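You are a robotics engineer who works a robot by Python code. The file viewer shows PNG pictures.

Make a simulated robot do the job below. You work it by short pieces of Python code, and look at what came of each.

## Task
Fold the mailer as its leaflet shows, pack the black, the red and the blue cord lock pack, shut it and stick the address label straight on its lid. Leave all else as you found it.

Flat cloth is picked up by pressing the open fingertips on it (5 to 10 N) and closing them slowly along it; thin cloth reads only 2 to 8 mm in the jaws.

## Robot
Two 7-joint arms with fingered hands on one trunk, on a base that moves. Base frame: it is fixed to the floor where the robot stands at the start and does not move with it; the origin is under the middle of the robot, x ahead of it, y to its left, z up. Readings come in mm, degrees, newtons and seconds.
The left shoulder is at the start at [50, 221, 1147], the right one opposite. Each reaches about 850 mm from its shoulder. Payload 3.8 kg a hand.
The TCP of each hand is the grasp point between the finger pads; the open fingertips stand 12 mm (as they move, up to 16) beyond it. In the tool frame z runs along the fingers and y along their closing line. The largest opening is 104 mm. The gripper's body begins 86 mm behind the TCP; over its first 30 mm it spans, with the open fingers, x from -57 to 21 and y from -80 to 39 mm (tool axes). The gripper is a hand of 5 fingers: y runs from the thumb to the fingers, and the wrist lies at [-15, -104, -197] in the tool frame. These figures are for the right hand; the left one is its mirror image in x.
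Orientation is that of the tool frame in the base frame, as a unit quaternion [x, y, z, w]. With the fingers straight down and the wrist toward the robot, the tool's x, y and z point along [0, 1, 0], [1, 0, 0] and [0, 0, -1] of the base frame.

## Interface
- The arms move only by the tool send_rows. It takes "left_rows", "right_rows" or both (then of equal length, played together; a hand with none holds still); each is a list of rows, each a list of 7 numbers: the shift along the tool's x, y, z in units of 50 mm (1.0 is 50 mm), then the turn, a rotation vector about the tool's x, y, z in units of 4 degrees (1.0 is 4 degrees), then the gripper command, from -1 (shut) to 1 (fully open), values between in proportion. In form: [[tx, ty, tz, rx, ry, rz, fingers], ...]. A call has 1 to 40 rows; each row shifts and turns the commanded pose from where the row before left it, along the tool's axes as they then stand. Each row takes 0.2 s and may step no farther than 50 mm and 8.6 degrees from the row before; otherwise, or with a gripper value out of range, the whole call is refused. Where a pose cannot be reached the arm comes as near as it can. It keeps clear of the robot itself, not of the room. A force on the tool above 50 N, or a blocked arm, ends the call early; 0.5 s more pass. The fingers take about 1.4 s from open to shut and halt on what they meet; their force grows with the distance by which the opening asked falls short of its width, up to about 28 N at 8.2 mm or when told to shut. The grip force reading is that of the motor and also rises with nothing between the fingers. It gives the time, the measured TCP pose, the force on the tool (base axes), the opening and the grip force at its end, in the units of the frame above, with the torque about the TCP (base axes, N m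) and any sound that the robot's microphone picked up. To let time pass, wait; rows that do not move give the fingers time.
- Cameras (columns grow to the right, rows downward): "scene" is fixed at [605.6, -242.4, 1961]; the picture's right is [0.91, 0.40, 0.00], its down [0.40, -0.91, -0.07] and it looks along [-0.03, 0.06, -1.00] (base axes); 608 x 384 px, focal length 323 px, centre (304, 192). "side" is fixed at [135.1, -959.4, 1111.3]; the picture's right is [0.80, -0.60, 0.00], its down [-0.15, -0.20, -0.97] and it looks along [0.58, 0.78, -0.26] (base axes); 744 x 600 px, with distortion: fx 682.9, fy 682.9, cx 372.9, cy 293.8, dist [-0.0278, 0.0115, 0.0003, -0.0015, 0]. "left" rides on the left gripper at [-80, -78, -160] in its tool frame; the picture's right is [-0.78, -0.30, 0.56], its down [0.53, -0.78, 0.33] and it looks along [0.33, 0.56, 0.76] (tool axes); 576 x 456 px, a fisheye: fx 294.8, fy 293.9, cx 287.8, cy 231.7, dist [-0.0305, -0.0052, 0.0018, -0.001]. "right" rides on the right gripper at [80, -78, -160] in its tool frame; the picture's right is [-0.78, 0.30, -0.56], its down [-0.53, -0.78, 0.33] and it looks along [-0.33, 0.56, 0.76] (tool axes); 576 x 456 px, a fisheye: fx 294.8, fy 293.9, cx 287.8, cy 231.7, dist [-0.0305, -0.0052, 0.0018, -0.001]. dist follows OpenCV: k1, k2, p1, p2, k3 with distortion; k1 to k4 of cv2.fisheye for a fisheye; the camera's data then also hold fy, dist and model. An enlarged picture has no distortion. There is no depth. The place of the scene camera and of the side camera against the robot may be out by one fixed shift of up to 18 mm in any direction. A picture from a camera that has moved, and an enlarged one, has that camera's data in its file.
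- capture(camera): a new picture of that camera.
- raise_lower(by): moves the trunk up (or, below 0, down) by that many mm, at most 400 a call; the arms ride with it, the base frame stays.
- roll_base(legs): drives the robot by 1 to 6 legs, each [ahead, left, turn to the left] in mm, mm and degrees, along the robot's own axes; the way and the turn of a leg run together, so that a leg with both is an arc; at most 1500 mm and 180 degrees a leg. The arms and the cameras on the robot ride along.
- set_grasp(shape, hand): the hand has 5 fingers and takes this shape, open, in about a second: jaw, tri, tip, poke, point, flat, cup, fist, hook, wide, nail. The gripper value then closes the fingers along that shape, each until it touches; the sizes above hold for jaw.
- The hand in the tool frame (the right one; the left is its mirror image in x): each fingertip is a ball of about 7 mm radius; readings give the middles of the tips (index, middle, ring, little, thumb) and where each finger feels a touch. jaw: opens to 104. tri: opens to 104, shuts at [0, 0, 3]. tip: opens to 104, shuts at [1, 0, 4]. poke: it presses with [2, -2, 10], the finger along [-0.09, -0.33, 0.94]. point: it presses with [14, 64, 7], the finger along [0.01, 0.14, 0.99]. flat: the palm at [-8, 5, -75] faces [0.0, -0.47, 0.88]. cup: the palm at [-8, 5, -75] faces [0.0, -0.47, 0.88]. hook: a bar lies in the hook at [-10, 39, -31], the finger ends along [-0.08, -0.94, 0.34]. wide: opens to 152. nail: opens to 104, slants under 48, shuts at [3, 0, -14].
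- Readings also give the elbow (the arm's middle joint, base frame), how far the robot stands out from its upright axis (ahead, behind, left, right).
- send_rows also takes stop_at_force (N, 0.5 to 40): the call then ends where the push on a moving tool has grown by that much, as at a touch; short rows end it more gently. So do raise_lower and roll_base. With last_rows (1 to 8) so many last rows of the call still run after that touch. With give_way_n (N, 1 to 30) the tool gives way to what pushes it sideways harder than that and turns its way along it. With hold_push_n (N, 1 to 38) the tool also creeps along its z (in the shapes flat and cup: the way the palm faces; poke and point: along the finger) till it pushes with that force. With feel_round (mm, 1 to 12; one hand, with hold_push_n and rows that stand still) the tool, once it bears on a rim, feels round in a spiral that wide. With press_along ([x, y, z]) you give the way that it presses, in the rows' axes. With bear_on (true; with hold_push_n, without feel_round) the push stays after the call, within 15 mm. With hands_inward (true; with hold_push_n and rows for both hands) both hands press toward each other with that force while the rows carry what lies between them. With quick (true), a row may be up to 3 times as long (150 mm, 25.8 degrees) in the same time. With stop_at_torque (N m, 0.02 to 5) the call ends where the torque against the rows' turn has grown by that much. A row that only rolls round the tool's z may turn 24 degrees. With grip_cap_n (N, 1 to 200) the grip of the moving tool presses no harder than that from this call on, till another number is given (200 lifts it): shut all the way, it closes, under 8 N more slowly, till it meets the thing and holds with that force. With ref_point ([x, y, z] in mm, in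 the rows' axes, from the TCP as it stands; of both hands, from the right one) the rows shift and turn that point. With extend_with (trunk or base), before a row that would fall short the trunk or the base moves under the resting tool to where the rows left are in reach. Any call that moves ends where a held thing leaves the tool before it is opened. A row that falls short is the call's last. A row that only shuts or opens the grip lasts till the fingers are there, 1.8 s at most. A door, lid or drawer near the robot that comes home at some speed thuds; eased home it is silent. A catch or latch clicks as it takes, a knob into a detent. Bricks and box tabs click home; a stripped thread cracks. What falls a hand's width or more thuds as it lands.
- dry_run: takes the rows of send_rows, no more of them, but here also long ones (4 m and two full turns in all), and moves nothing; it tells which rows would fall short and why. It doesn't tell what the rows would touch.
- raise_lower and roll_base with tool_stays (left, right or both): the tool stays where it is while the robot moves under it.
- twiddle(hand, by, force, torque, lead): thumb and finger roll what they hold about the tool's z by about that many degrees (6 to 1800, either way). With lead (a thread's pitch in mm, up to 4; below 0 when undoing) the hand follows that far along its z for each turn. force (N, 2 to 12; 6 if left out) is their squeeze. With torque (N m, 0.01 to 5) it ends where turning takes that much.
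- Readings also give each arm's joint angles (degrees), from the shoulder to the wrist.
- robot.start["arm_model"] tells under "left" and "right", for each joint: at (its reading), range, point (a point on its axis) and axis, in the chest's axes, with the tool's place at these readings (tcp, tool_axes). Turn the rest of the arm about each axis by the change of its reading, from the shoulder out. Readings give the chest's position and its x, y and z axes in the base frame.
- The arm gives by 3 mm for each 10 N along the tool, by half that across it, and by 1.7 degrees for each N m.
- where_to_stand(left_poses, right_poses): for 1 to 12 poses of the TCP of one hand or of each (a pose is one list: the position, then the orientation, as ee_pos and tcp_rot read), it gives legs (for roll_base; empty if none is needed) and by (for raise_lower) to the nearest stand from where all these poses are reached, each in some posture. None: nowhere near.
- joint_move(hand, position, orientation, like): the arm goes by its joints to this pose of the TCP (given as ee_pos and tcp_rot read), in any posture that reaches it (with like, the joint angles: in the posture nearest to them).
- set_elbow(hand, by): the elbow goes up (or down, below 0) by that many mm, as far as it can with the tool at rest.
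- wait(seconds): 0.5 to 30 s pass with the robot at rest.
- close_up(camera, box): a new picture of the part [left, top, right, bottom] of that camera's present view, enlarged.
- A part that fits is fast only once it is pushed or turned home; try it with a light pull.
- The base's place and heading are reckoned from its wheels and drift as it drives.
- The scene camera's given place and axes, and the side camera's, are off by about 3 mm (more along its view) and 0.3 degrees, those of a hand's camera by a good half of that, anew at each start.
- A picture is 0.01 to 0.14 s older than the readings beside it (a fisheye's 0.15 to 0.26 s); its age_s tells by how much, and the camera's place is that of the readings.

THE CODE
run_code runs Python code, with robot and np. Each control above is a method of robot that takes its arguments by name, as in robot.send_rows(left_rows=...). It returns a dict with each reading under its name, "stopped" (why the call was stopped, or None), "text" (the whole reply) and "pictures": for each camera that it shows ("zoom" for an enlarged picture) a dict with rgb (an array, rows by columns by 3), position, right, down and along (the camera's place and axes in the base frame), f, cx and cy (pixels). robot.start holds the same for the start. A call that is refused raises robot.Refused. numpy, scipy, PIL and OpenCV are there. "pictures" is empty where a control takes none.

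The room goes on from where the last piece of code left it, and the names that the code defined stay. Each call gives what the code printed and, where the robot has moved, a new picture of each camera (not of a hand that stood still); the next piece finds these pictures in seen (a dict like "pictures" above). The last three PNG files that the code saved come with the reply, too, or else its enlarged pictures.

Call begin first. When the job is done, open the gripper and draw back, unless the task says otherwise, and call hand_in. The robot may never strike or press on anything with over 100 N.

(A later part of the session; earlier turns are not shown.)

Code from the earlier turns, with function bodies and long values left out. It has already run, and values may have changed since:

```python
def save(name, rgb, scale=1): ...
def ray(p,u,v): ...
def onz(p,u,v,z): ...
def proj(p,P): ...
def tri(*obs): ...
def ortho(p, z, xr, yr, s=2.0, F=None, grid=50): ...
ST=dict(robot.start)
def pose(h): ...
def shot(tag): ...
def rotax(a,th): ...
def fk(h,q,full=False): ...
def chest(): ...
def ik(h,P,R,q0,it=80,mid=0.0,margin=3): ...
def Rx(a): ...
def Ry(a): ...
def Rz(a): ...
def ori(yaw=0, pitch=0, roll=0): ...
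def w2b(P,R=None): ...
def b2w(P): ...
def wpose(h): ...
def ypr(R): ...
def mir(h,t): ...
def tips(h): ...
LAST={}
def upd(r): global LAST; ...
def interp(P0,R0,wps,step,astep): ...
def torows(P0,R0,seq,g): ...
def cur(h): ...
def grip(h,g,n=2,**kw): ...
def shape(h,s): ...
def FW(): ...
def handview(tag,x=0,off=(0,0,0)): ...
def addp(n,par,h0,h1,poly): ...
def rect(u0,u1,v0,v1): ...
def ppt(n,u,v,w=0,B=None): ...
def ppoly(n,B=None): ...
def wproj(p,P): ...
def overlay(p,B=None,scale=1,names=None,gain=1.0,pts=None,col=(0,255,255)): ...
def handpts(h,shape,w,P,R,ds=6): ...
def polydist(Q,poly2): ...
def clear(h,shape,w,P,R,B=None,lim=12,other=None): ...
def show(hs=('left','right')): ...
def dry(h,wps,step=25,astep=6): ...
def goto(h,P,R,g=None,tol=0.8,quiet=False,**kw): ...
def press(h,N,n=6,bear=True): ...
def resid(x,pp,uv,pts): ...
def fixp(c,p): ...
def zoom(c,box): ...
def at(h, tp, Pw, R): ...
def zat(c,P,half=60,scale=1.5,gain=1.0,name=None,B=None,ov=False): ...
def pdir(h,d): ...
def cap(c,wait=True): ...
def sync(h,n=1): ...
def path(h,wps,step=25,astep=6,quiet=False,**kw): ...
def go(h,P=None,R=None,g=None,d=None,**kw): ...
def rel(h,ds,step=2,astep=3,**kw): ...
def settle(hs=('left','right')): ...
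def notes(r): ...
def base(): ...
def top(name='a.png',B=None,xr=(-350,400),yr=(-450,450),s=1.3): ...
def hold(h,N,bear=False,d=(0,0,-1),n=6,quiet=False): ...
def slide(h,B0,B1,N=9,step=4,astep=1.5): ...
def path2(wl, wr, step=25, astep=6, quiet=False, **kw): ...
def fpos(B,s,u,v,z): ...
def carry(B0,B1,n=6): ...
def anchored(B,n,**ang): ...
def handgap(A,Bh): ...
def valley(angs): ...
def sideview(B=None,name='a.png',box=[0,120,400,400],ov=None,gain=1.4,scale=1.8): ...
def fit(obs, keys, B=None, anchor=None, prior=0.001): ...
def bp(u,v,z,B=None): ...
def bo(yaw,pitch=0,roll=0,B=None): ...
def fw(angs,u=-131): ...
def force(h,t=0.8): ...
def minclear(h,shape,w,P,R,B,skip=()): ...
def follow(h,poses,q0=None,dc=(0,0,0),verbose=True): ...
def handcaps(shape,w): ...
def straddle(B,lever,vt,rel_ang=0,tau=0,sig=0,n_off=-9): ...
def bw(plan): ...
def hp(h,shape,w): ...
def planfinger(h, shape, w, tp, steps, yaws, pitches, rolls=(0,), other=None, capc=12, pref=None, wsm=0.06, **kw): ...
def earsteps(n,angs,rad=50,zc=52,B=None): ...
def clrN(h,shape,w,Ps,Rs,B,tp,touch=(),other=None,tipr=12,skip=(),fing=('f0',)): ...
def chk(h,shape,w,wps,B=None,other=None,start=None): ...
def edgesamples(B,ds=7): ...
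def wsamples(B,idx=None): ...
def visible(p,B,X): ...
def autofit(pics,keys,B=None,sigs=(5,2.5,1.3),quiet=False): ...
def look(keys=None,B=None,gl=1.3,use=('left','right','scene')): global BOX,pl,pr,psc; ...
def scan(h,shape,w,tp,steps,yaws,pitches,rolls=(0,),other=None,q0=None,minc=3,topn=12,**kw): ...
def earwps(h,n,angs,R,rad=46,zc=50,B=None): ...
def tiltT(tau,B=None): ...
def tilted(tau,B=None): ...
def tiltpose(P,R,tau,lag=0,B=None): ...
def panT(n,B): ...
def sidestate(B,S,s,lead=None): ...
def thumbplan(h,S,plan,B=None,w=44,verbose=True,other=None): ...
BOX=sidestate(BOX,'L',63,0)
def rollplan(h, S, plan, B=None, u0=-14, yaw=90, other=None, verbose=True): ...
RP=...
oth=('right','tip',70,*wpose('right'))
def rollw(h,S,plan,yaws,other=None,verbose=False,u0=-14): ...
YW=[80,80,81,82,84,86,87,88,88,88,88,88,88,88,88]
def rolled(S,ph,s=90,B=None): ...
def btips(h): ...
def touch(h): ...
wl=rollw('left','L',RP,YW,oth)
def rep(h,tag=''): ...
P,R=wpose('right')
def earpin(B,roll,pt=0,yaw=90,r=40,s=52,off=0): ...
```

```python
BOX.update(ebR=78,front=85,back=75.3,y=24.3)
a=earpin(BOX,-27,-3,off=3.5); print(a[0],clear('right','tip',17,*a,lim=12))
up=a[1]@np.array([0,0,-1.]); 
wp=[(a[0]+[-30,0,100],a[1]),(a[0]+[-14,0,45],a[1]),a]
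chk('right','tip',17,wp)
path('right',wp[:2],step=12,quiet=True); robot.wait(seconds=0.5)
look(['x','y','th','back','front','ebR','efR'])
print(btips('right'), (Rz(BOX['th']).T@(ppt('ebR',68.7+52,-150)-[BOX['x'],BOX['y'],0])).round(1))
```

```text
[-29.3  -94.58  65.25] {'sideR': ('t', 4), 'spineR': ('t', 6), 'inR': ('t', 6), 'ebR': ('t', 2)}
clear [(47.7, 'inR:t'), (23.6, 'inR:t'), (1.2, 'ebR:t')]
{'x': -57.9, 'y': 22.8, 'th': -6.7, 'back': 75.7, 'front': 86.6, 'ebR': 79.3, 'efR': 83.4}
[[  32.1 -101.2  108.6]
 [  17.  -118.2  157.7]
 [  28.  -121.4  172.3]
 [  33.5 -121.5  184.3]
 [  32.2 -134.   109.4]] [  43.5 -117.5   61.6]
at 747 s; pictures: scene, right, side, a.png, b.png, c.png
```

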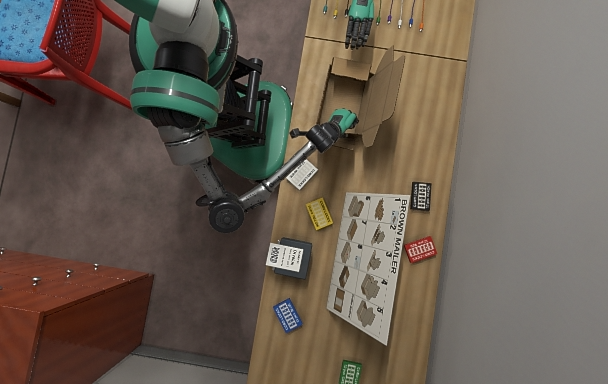

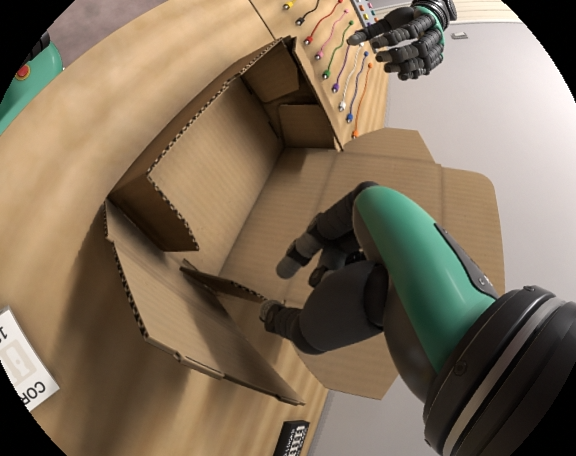

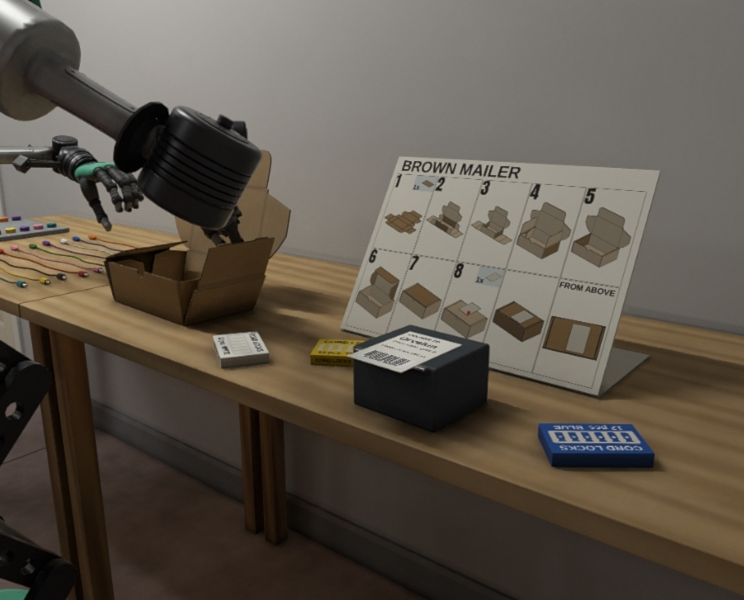

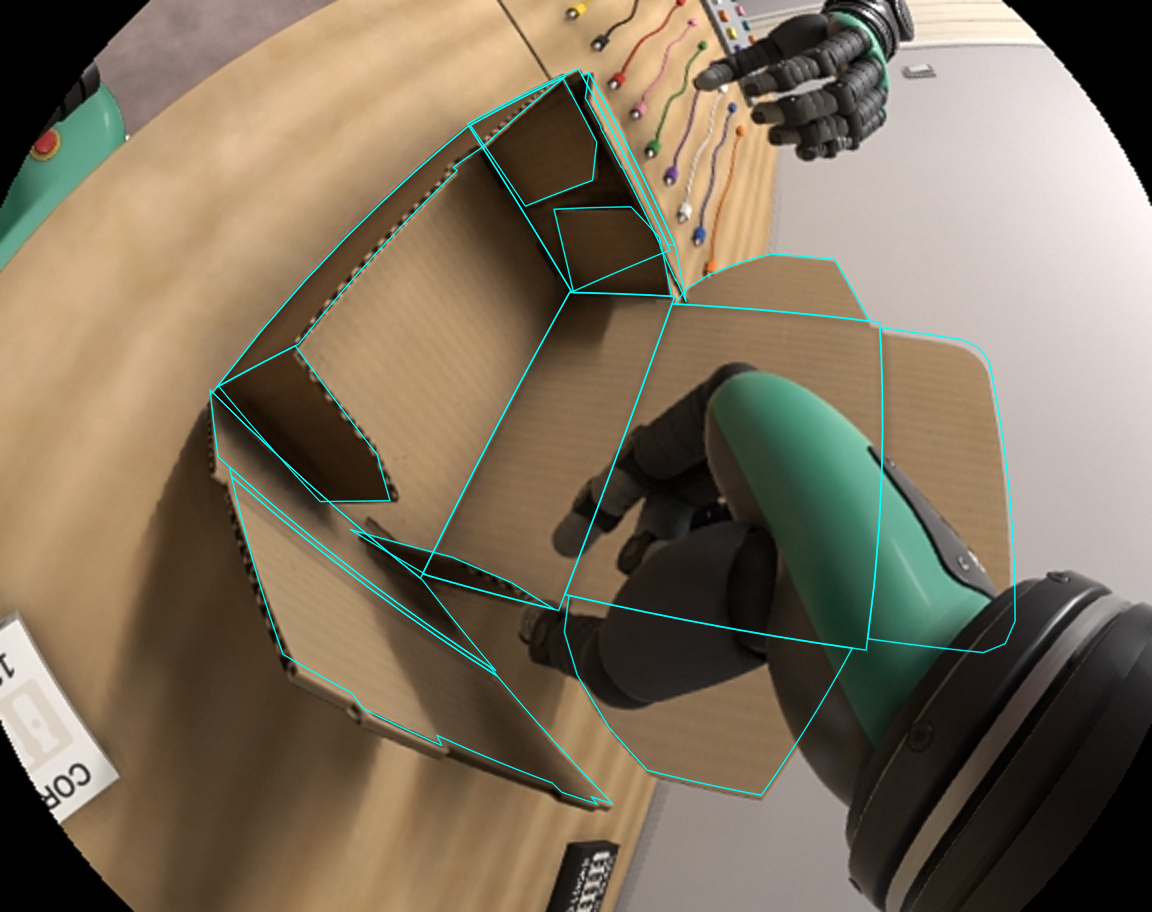

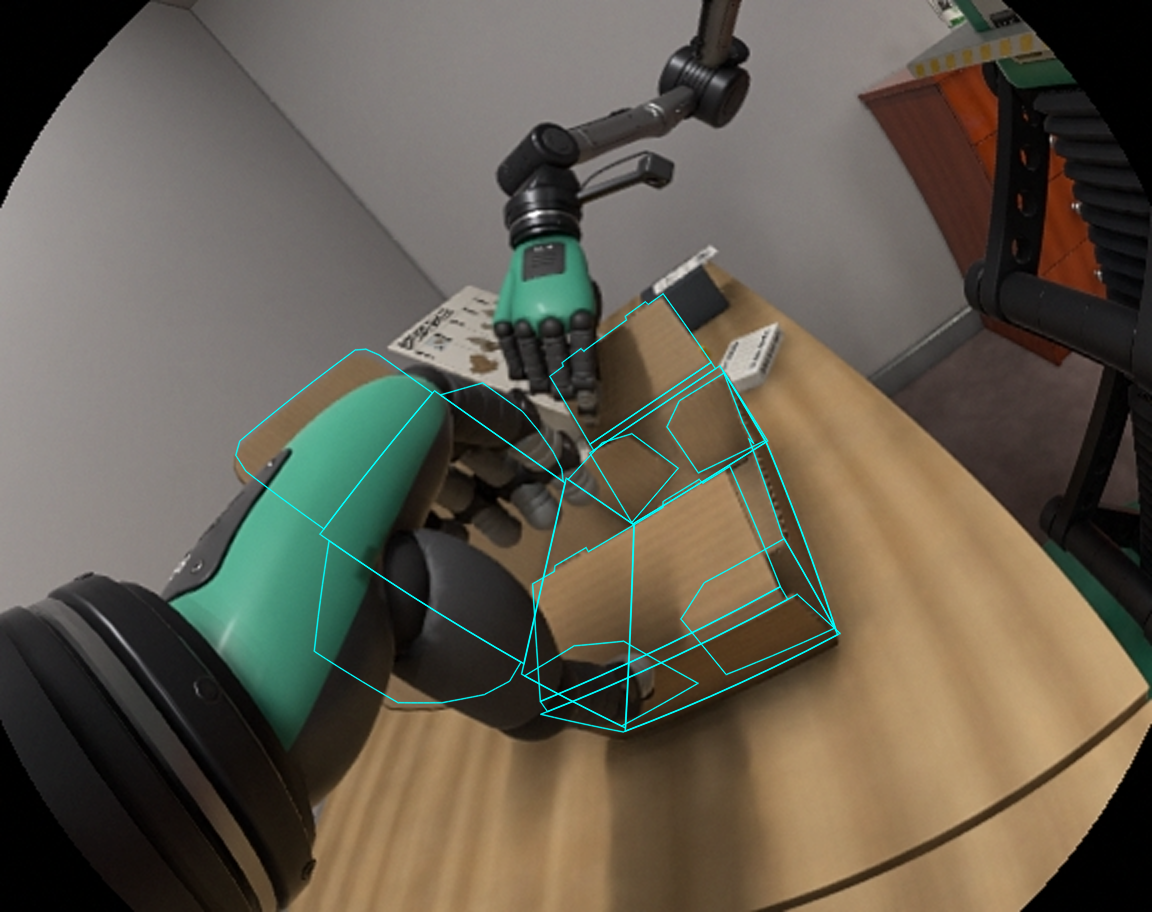

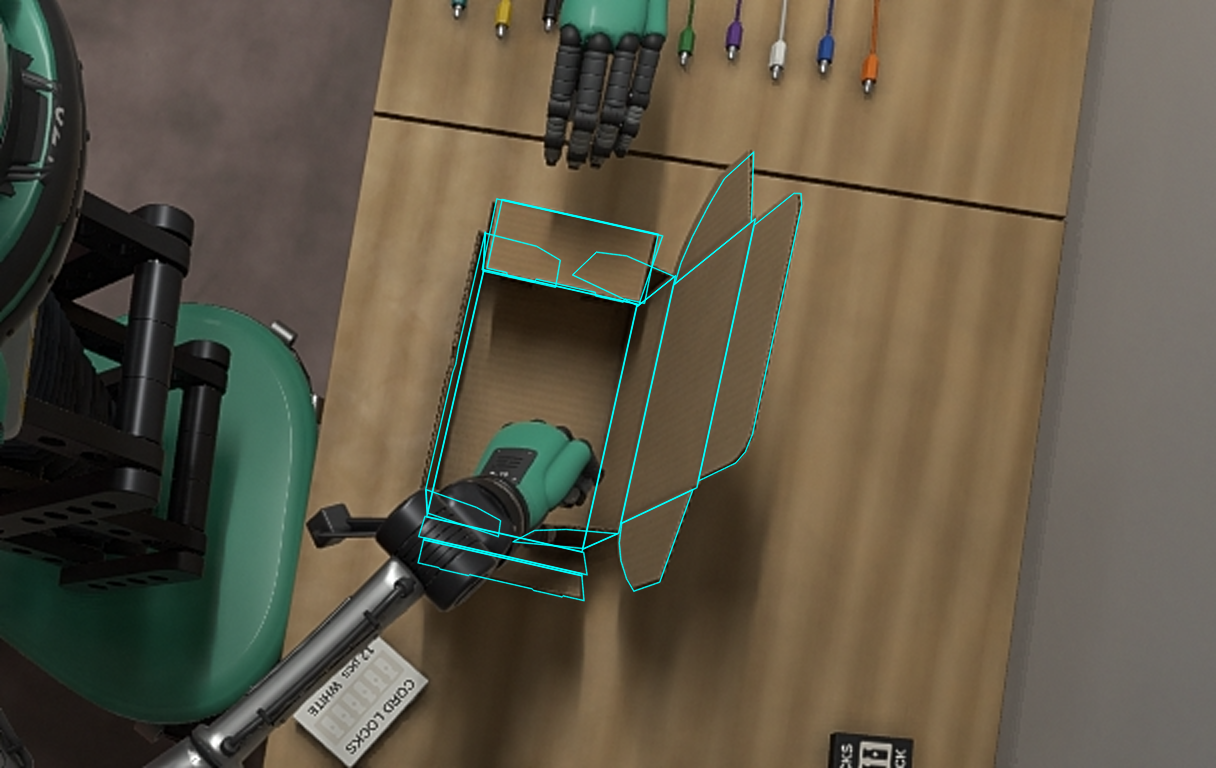

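```python
BOX.update(y=23.5,front=85.5)
a=earpin(BOX,-27,-3,off=2.5)
path('right',[a],step=6,quiet=True); rep('right')
grip('right',-1,3); rep('right')
wr=[earpin({**BOX,'back':b,'ebR':e},-27,-3) for b,e in((79,83),(83,85),(87,87),(90.5,88))]
path('right',wr,step=3,quiet=True); rep('right')
hold('right',11,bear=True)
look(['x','y','th','back','lid','front','ebR'],{**BOX,'back':90,'ebR':88})
```

```text
[-0.1  0.3 -0.2] [[44.6, -100.3, 62.3], [29.6, -117.2, 111.4], [44.7, -133.1, 63.2]] w 19.5 gf 0.1 []
 [-0.1  0.   0.4] [[44.0, -110.1, 61.8], [25.0, -115.5, 121.9], [44.5, -119.9, 64.7]] w 0.0 gf 27.9 [True, False, False, False, True]
 [ 0.3 -1.6  3.4] [[29.2, -105.8, 55.8], [10.4, -112.3, 114.9], [30.1, -116.7, 57.8]] w 0.0 gf 27.9 [True, False, False, False, True]
R P [-43.2 -90.6  56.2] ypr [ 83.4  -2.6 -27.4] F [-4.5  0.3  9.4] w 0.0 idx [-42.  -83.6  53. ] th [-42.4 -94.6  55. ] el [-372 -401  262] q [ 32  52 -50 112  56 -47 -46] {'touch': [[1.3, 2.7, 3.1], None, None, None, [-0.8, -0.4, 2.3]]}
{'x': -58.4, 'y': 24.9, 'th': -6.7, 'back': 91.0, 'lid': -2.8, 'front': 85.1, 'ebR': 86.3}
at 756 s; pictures: scene, right, side, a.png, b.png, c.png
```

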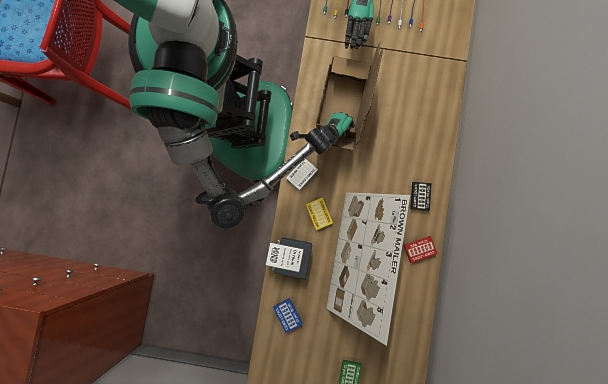

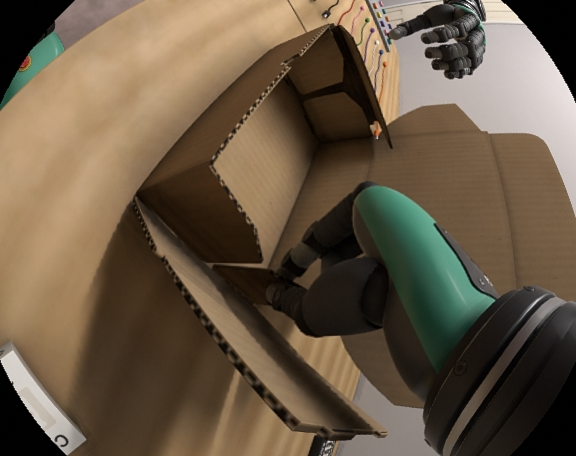

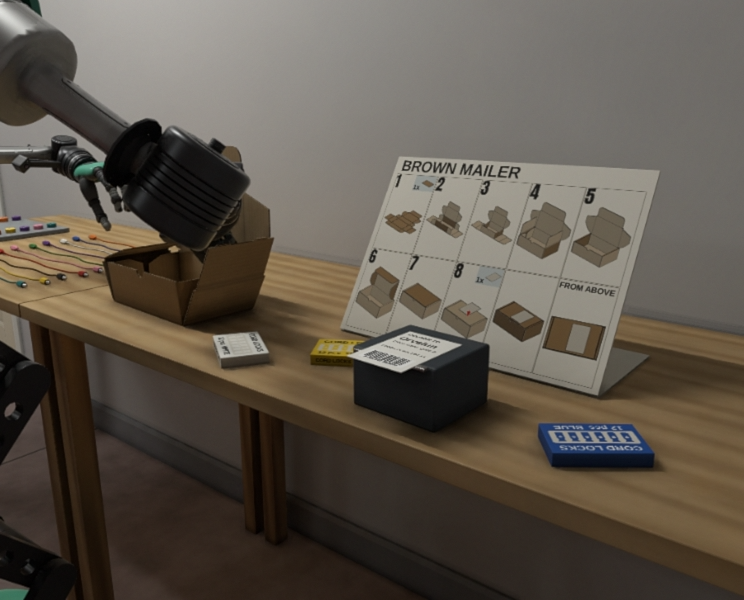

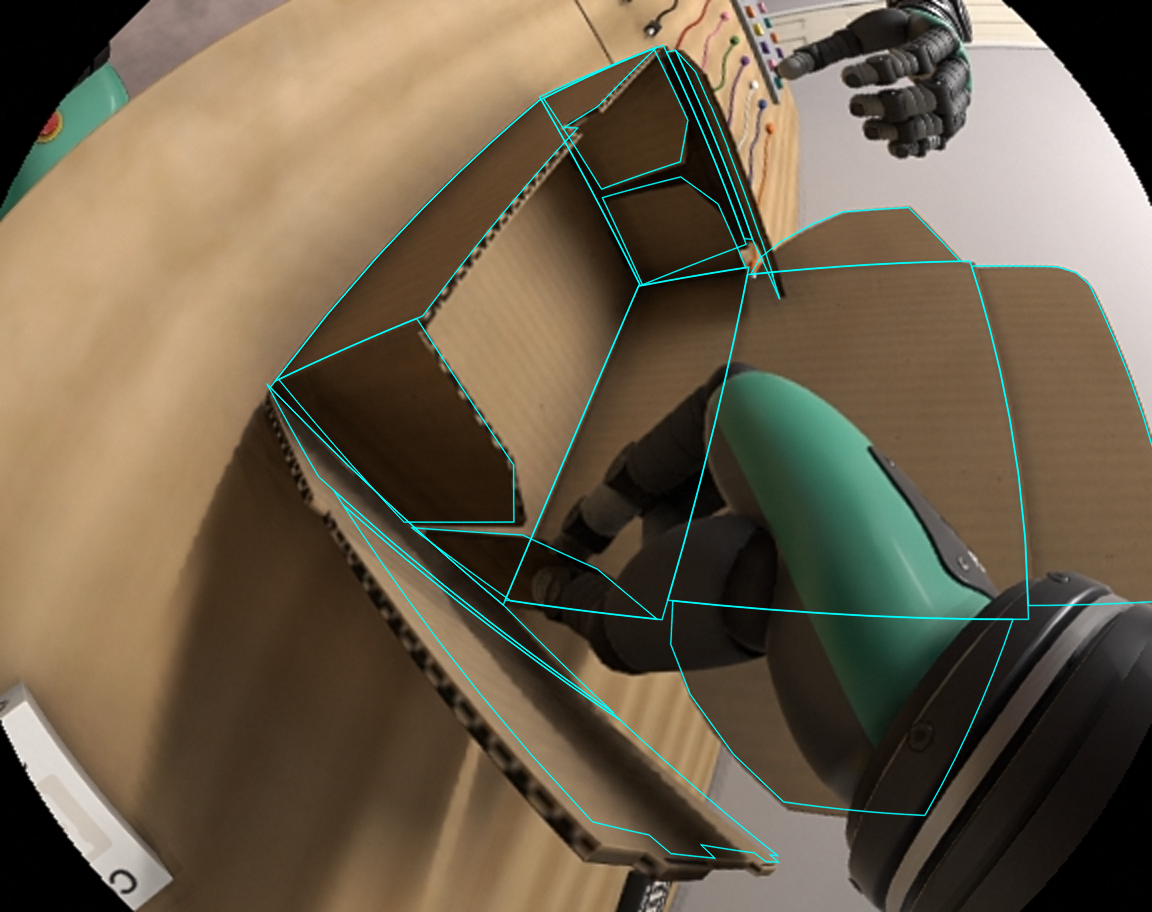

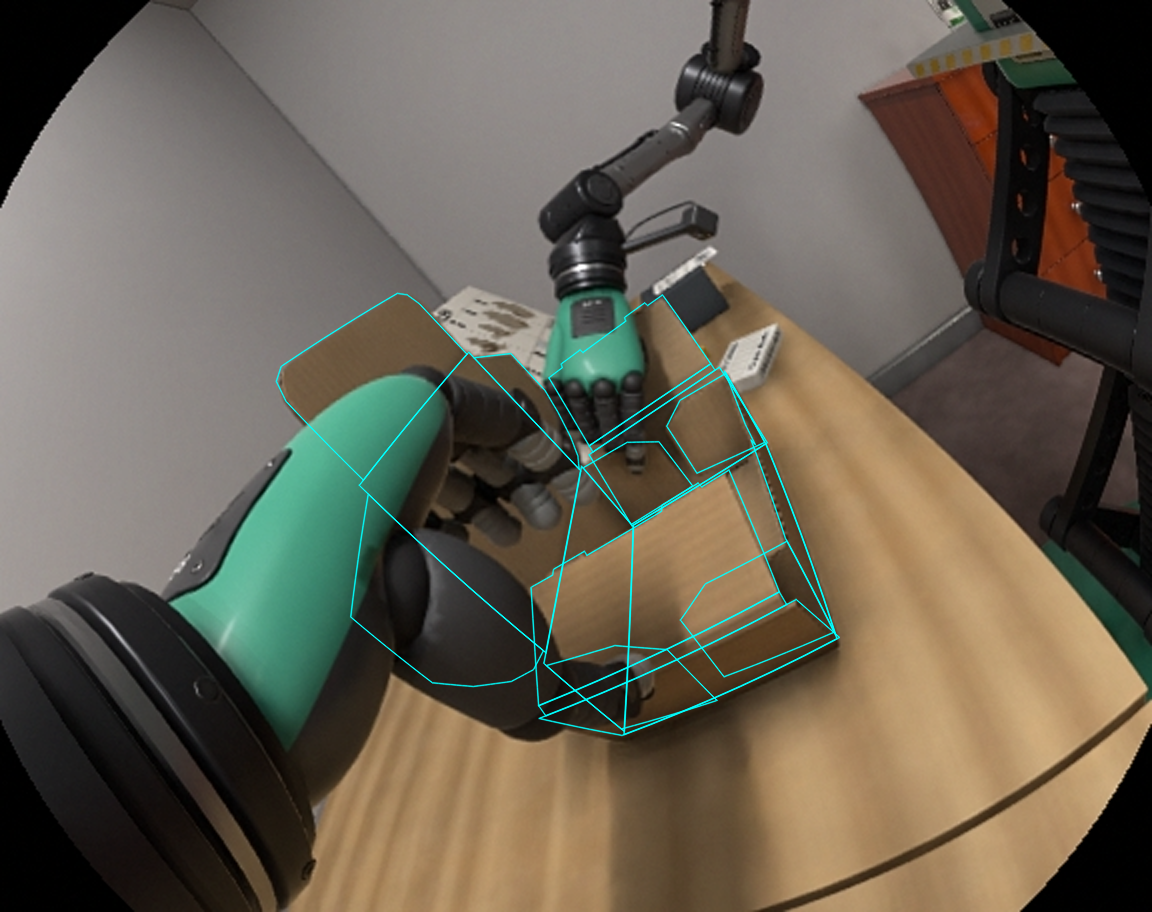

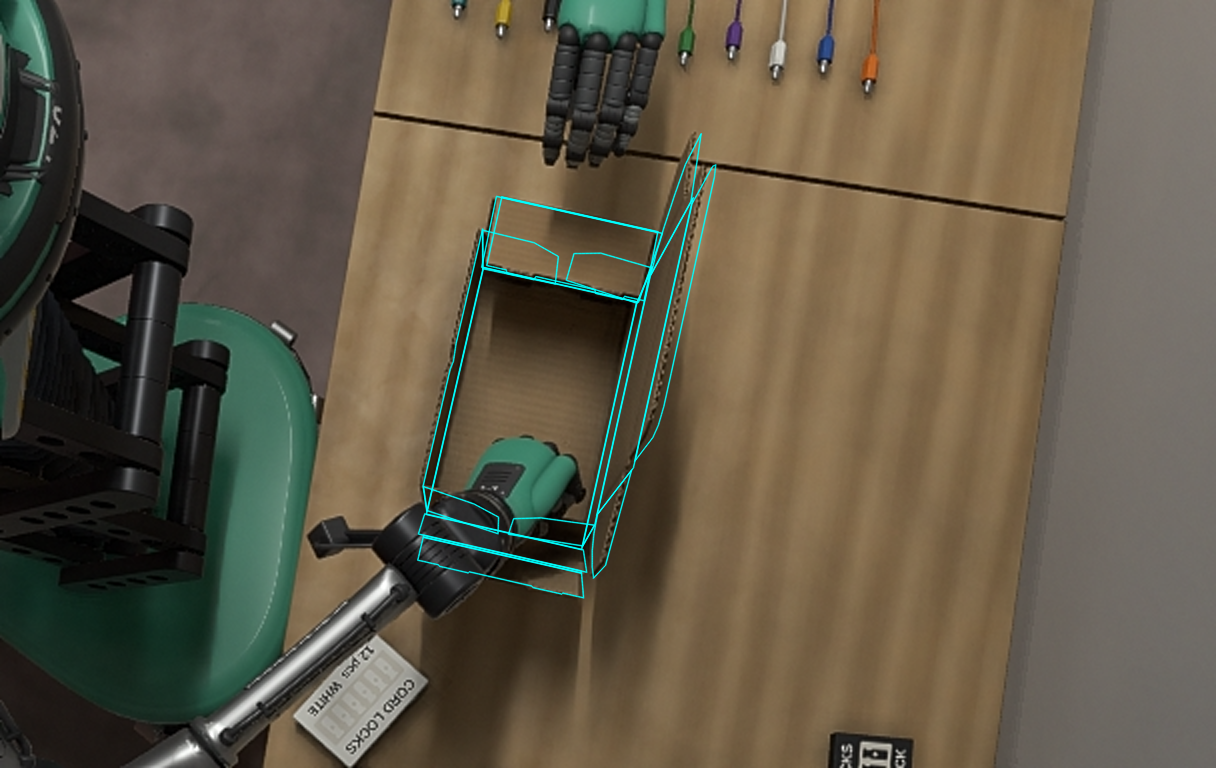

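```python
def roll2(h,S,plan,B=None,u0=-18,yaw=88,other=None,verbose=True):
    B=B or BOX; sg=1 if S=='L' else -1; out=[]; Rb=Rz(B['th']); o=np.array([B['x'],B['y'],0])
    for s,ph,rho,zt,tb,fb in plan:
        b={**B,'side'+S:s,'spine'+S:ph/2,'in'+S:ph/2}
        F=Rb.T@(ppt('in'+S,u0,sg*(193.9+rho),-9+fb,b)-o); T=Rb.T@(ppt('side'+S,u0,sg*(112.6+zt-1.5),-9.3+tb,b)-o)
        d=np.linalg.norm(F-T); pt=np.degrees(np.arcsin((F[2]-T[2])/d))
        w=max(d-14,0); R=bo(-sg*yaw,pt,0,B); P=Rb@((F+T)/2)+o-R@np.array([0,0,4.])
        out.append((P,R,w/52-1))
        if verbose: print(s,ph,'P',P.round(),'pt',round(pt),'w',round(w,1),clear(h,'jaw',w,P,R,b,lim=10,other=other))
    return out
BOX.update(y=24.3); oth=('right','tip',3,*wpose('right'))
RP2=[(66,95,50,60,-8,-6),(66,95,50,60,0,-2),(74,95,50,60,1,-2),(82,95,50,60,2,-2),(90,95,50,60,2,-1),(90,108,50,57,2.5,0),(90,120,49,54,2.5,0),(90,135,47,51,2.5,0),(90,150,43,48,2.5,0),(90,165,39,45,2.5,0),(90,180,36,43,2.5,0)]
wl=roll2('left','L',RP2,other=oth); follow('left',[x[:2] for x in wl[:5]])
g0=(wl[0][2]+wl[4][2])/2
grip('left',wl[0][2],2)
pre=[(wl[0][0]+[0,18,14],wl[0][1]),wl[0][:2]]
if chk('left','jaw',62,pre,other=oth)>2:
    path('left',pre,step=10,quiet=True)
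    path('left',[x[:2] for x in wl[1:3]]+[wl[3][:2]+(wl[4][2],),wl[4]],step=4,astep=2.5,quiet=True); rep('left',95); print(force('right',0.5))
    for k in range(5,8):
        path('left',[wl[k]],step=3,astep=2.5,quiet=True); rep('left',RP2[k][1])
        if np.linalg.norm(ST['left_contact_force'])>9: break
look(['x','y','th','front','back','sideL','spineL','inL'],rolled('L',RP2[k][1]-3))
```

```text
66 95 P [-61. 154.  80.] pt 47 w 65.6 {'sideL': ('t', 8), 'inL': ('f1', 6)}
66 95 P [-62. 149.  80.] pt 47 w 56.4 {'sideL': ('t', 0), 'spineL': ('t', 6), 'inL': ('f1', 2)}
74 95 P [-63. 138.  80.] pt 39 w 55.5 {'sideL': ('t', -1), 'spineL': ('t', 5), 'inL': ('f1', 2)}
82 95 P [-65. 127.  80.] pt 31 w 54.6 {'sideL': ('t', -2), 'spineL': ('t', 4), 'inL': ('f1', 2)}
90 95 P [-66. 116.  77.] pt 23 w 54.1 {'sideL': ('t', -2), 'spineL': ('t', 4), 'inL': ('f1', 1), 'efL': ('t', 2)}
90 108 P [-66. 115.  69.] pt 15 w 50.5 {'sideL': ('t', -2), 'spineL': ('t', 3), 'inL': ('f1', 0), 'efL': ('t', 2)}
90 120 P [-66. 116.  62.] pt 8 w 46.1 {'sideL': ('t', -2), 'spineL': ('t', 1), 'inL': ('f1', 0), 'efL': ('t', 1)}
90 135 P [-65. 119.  55.] pt 1 w 38.5 {'sideL': ('t', -3), 'spineL': ('t', 0), 'inL': ('f1', 0), 'efL': ('t', 1)}
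90 150 P [-65. 124.  51.] pt -4 w 28.5 {'sideL': ('t', -3), 'spineL': ('t', 0), 'inL': ('f1', 0), 'efL': ('t', 1)}
90 165 P [-64. 129.  47.] pt -6 w 18.3 {'sideL': ('t', -3), 'spineL': ('t', 2), 'inL': ('f1', 0), 'efL': ('t', 1)}
90 180 P [-64. 133.  46.] pt -7 w 8.5 {'sideL': ('t', -3), 'spineL': ('t', 3), 'inL': ('f2', 0), 'efL': ('t', 1), 'ebL': ('f3', 9)}
[ 29  32 -27  68 123 -84 -98] 0.0 0.0 el [-348.  403.  209.]
[ 27  29 -21  69 118 -86 -96] 0.0 0.0 el [-352.  390.  200.]
[ 26  30 -23  76 111 -82 -90] 0.0 0.0 el [-355.  395.  201.]
[ 28  32 -26  82 105 -78 -83] 0.0 0.0 el [-352.  402.  206.]
[ 31  34 -32  87  98 -75 -76] 0.0 0.0 el [-343.  408.  216.]
clear [(18.2, 'spineL:t'), (6.1, 'inL:f1')]
95 [-0.4  2.7  1.7] [[-24.3, 69.2, 82.8], [-7.5, 67.9, 84.7], [-20.5, 119.7, 63.8]] w 37.1 gf 1.0 [False, False, False, False, True]
[-0.9 -1.6 10.8]
108 [-0.2 -0.2  0.3] [[-25.0, 57.8, 73.1], [-7.2, 57.6, 73.6], [-21.4, 121.0, 57.5]] w 51.4 gf 0.0 [False, True, False, False, False]
120 [0.2 2.  1.5] [[-23.5, 61.5, 63.3], [-6.8, 61.1, 63.7], [-19.1, 117.7, 55.1]] w 41.2 gf 0.9 [True, False, False, False, True]
135 [ 0.4 -0.1  1.7] [[-23.6, 67.8, 51.9], [-6.8, 68.2, 52.2], [-19.3, 120.7, 51.2]] w 38.5 gf 0.2 [False, False, True, False, True]
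{'x': -60.0, 'y': 21.1, 'th': -4.5, 'front': 85.2, 'back': 93.0, 'sideL': 85.0, 'spineL': 71.3, 'inL': 69.6}
at 769 s; pictures: scene, left, side, a.png, b.png, c.png
```

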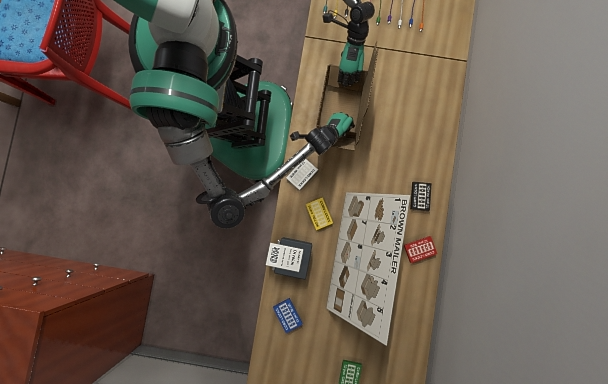

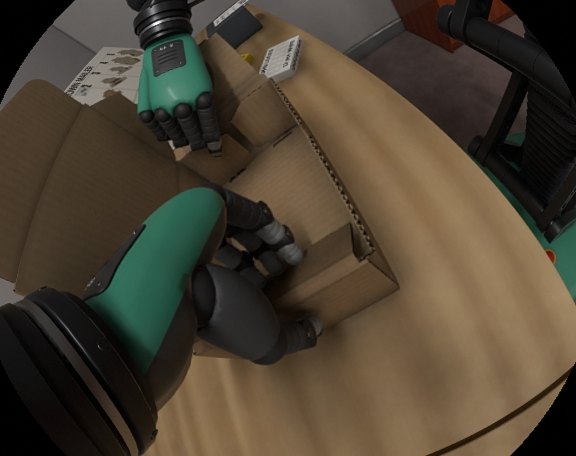

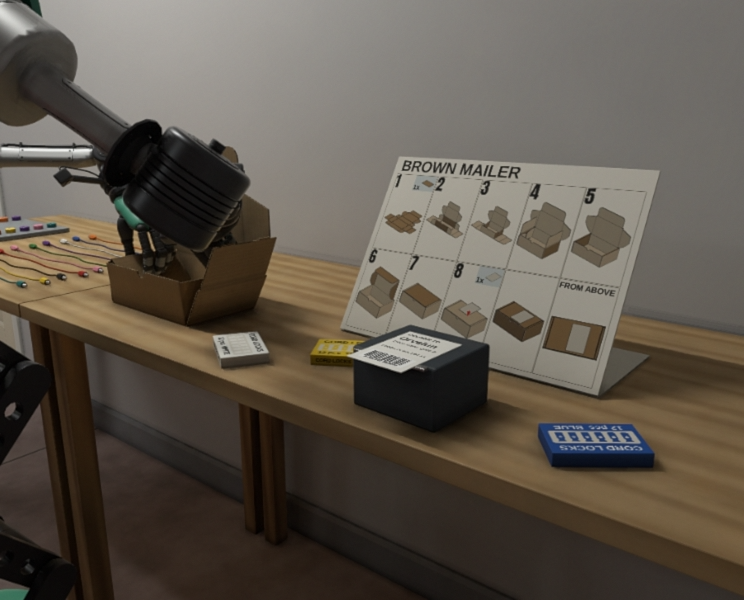

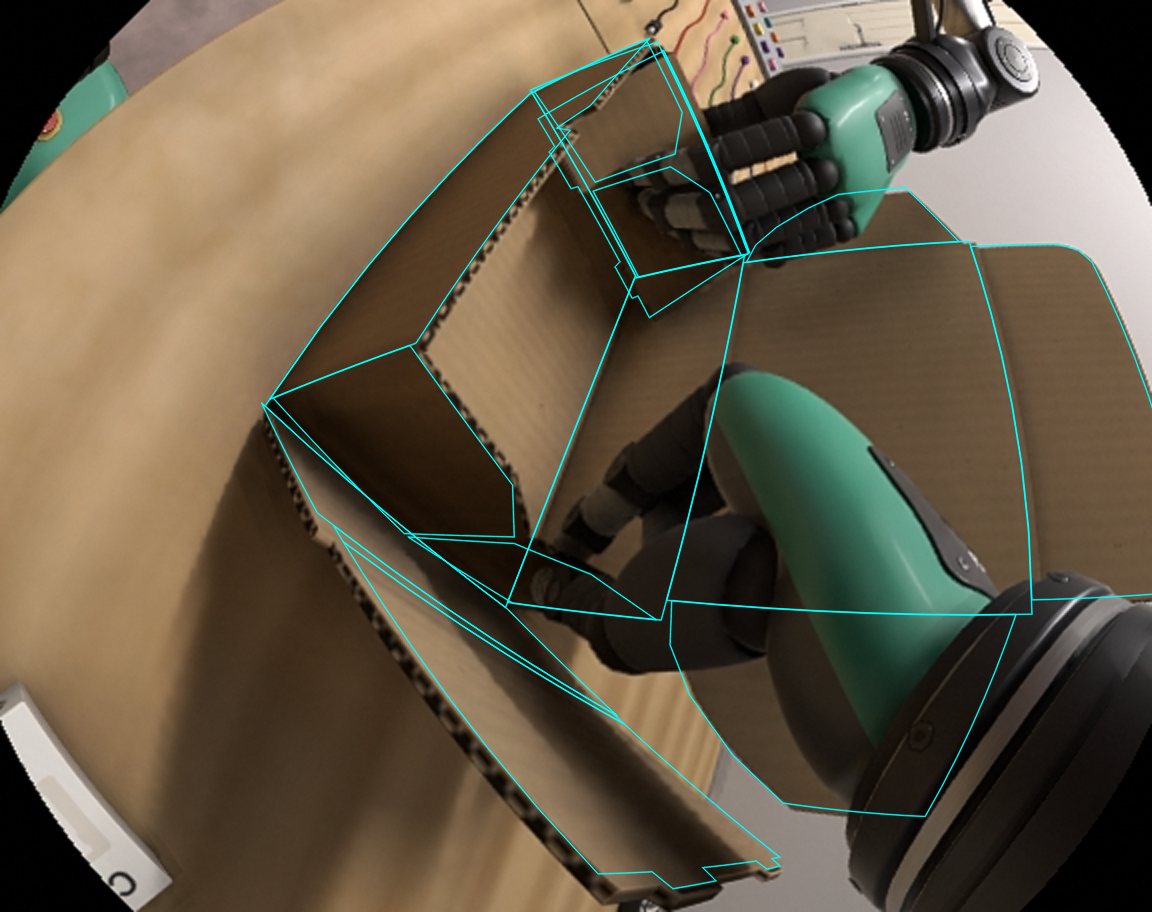

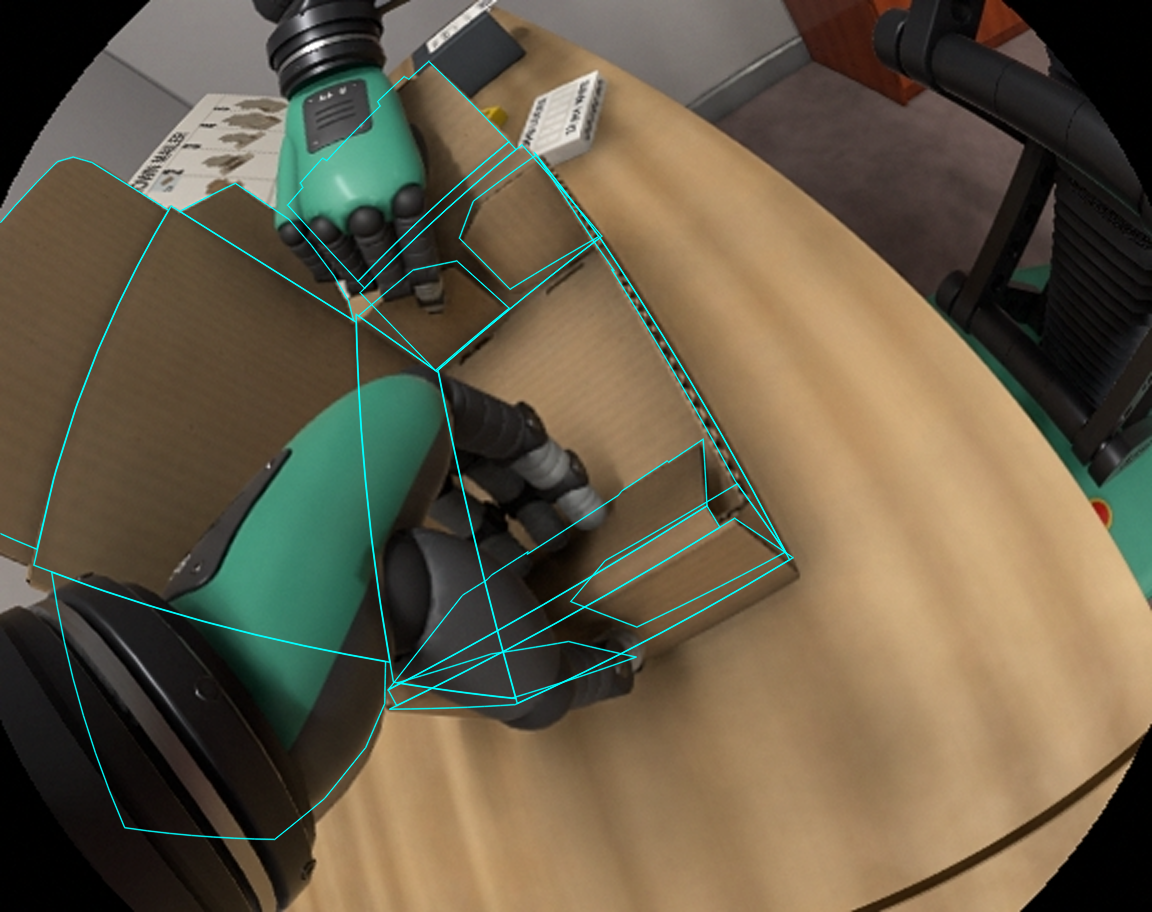

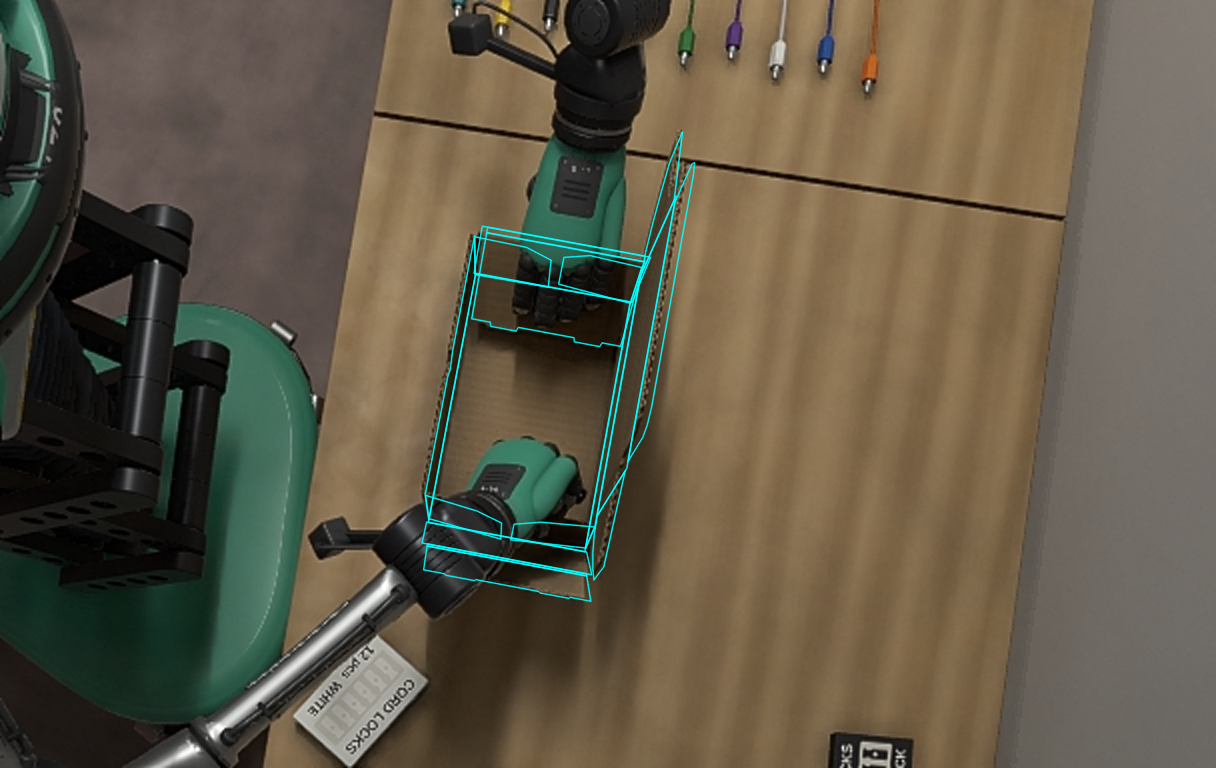

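```python
BOX.update(y=22,back=91)
print(btips('left')[[0,1,4]])
RP3=[(90,150,43,49,2.5,0),(90,162,40,47,2.5,0),(90,172,38,45,2.5,0),(90,180,37,44,2.5,0.5)]
wl=roll2('left','L',RP3,verbose=False)
for k in range(len(wl)):
    r=path('left',[wl[k]],step=2.5,astep=2.5,quiet=True); rep('left',RP3[k][1])
    if np.linalg.norm(ST['left_contact_force'])>12: break
print(r['text'][:600])
look(['x','y','th','front','back','sideL','spineL','inL'],rolled('L',RP3[k][1]-2))
z=zat('right',bp(0,100,30),half=70,scale=2.0,gain=2.2,name='c.png')
```

```text
[[-19.5  72.   52. ]
 [ -2.1  71.4  52.1]
 [-13.2 124.   51.2]]
150 [-0.6  2.3  2.7] [[-24.0, 78.6, 45.0], [-7.3, 78.1, 45.8], [-19.3, 120.3, 50.4]] w 27.0 gf 1.3 [True, False, False, False, True]
off by [-2.6  4.1 -1.4]
162 [-0.3 -0.4  1.4] [[-25.8, 85.5, 41.6], [-8.2, 85.0, 42.2], [-21.0, 116.2, 47.4]] w 19.9 gf 1.5 [True, False, False, False, True]
172 [-0.9 -1.6  0.7] [[-23.4, 90.6, 39.7], [-8.0, 91.7, 40.0], [-16.9, 116.7, 45.2]] w 12.5 gf 1.6 [True, True, False, False, True]
  > stopped in row 2 (left hand): the held thing left the tool; the commanded pose is now the measured one
180 [-0.1  2.2 -0.5] [[-23.4, 95.2, 40.4], [-6.4, 93.8, 41.4], [-18.8, 113.7, 45.4]] w 9.7 gf 11.2 [True, True, True, False, True]
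t: 775.2
left_ee_pos: [509.3, 288.0, 826.1]
left_tcp_rot: [0.988, 0.131, -0.012, -0.081]
left_contact_force: [-2.2, 1.1, 0.6]
left_torque: [-0.09, -0.01, -0.05]
left_grip_width: 12.6
left_gripper_force: 24.4
left_shape: jaw
left_fingertips: [[-4.9, 10.8, 3.5], [11.2, 12.7, 2.3], [28.1, 12.1, -0.3], [42.5, 11.4, -11.4], [0.7, -7.4, 1.4]]
left_touch: [[-5.0, 6.8, 3.8], [10.7, 6.6, 4.9], [27.9, 6.9, 1.8], -, [-0.2, -3.2, 0.3]]
left_joint angles: [53.7, 40.5, -65.7, 94.8, 80.1, -68.9, -48.0]
left_elbow: [212.6, 508.5, 1062.5]
right_ee_pos: [603.0, 86.6, 834.7]
right_tcp_rot: [-0.087, 0.967, 0.001,
{'x': -63.1, 'y': 15.0, 'th': -2.4, 'front': 83.9, 'back': 92.9, 'sideL': 87.0, 'spineL': 88.2, 'inL': 88.7}
at 777 s; pictures: scene, left, side, a.png, b.png, c.png
```

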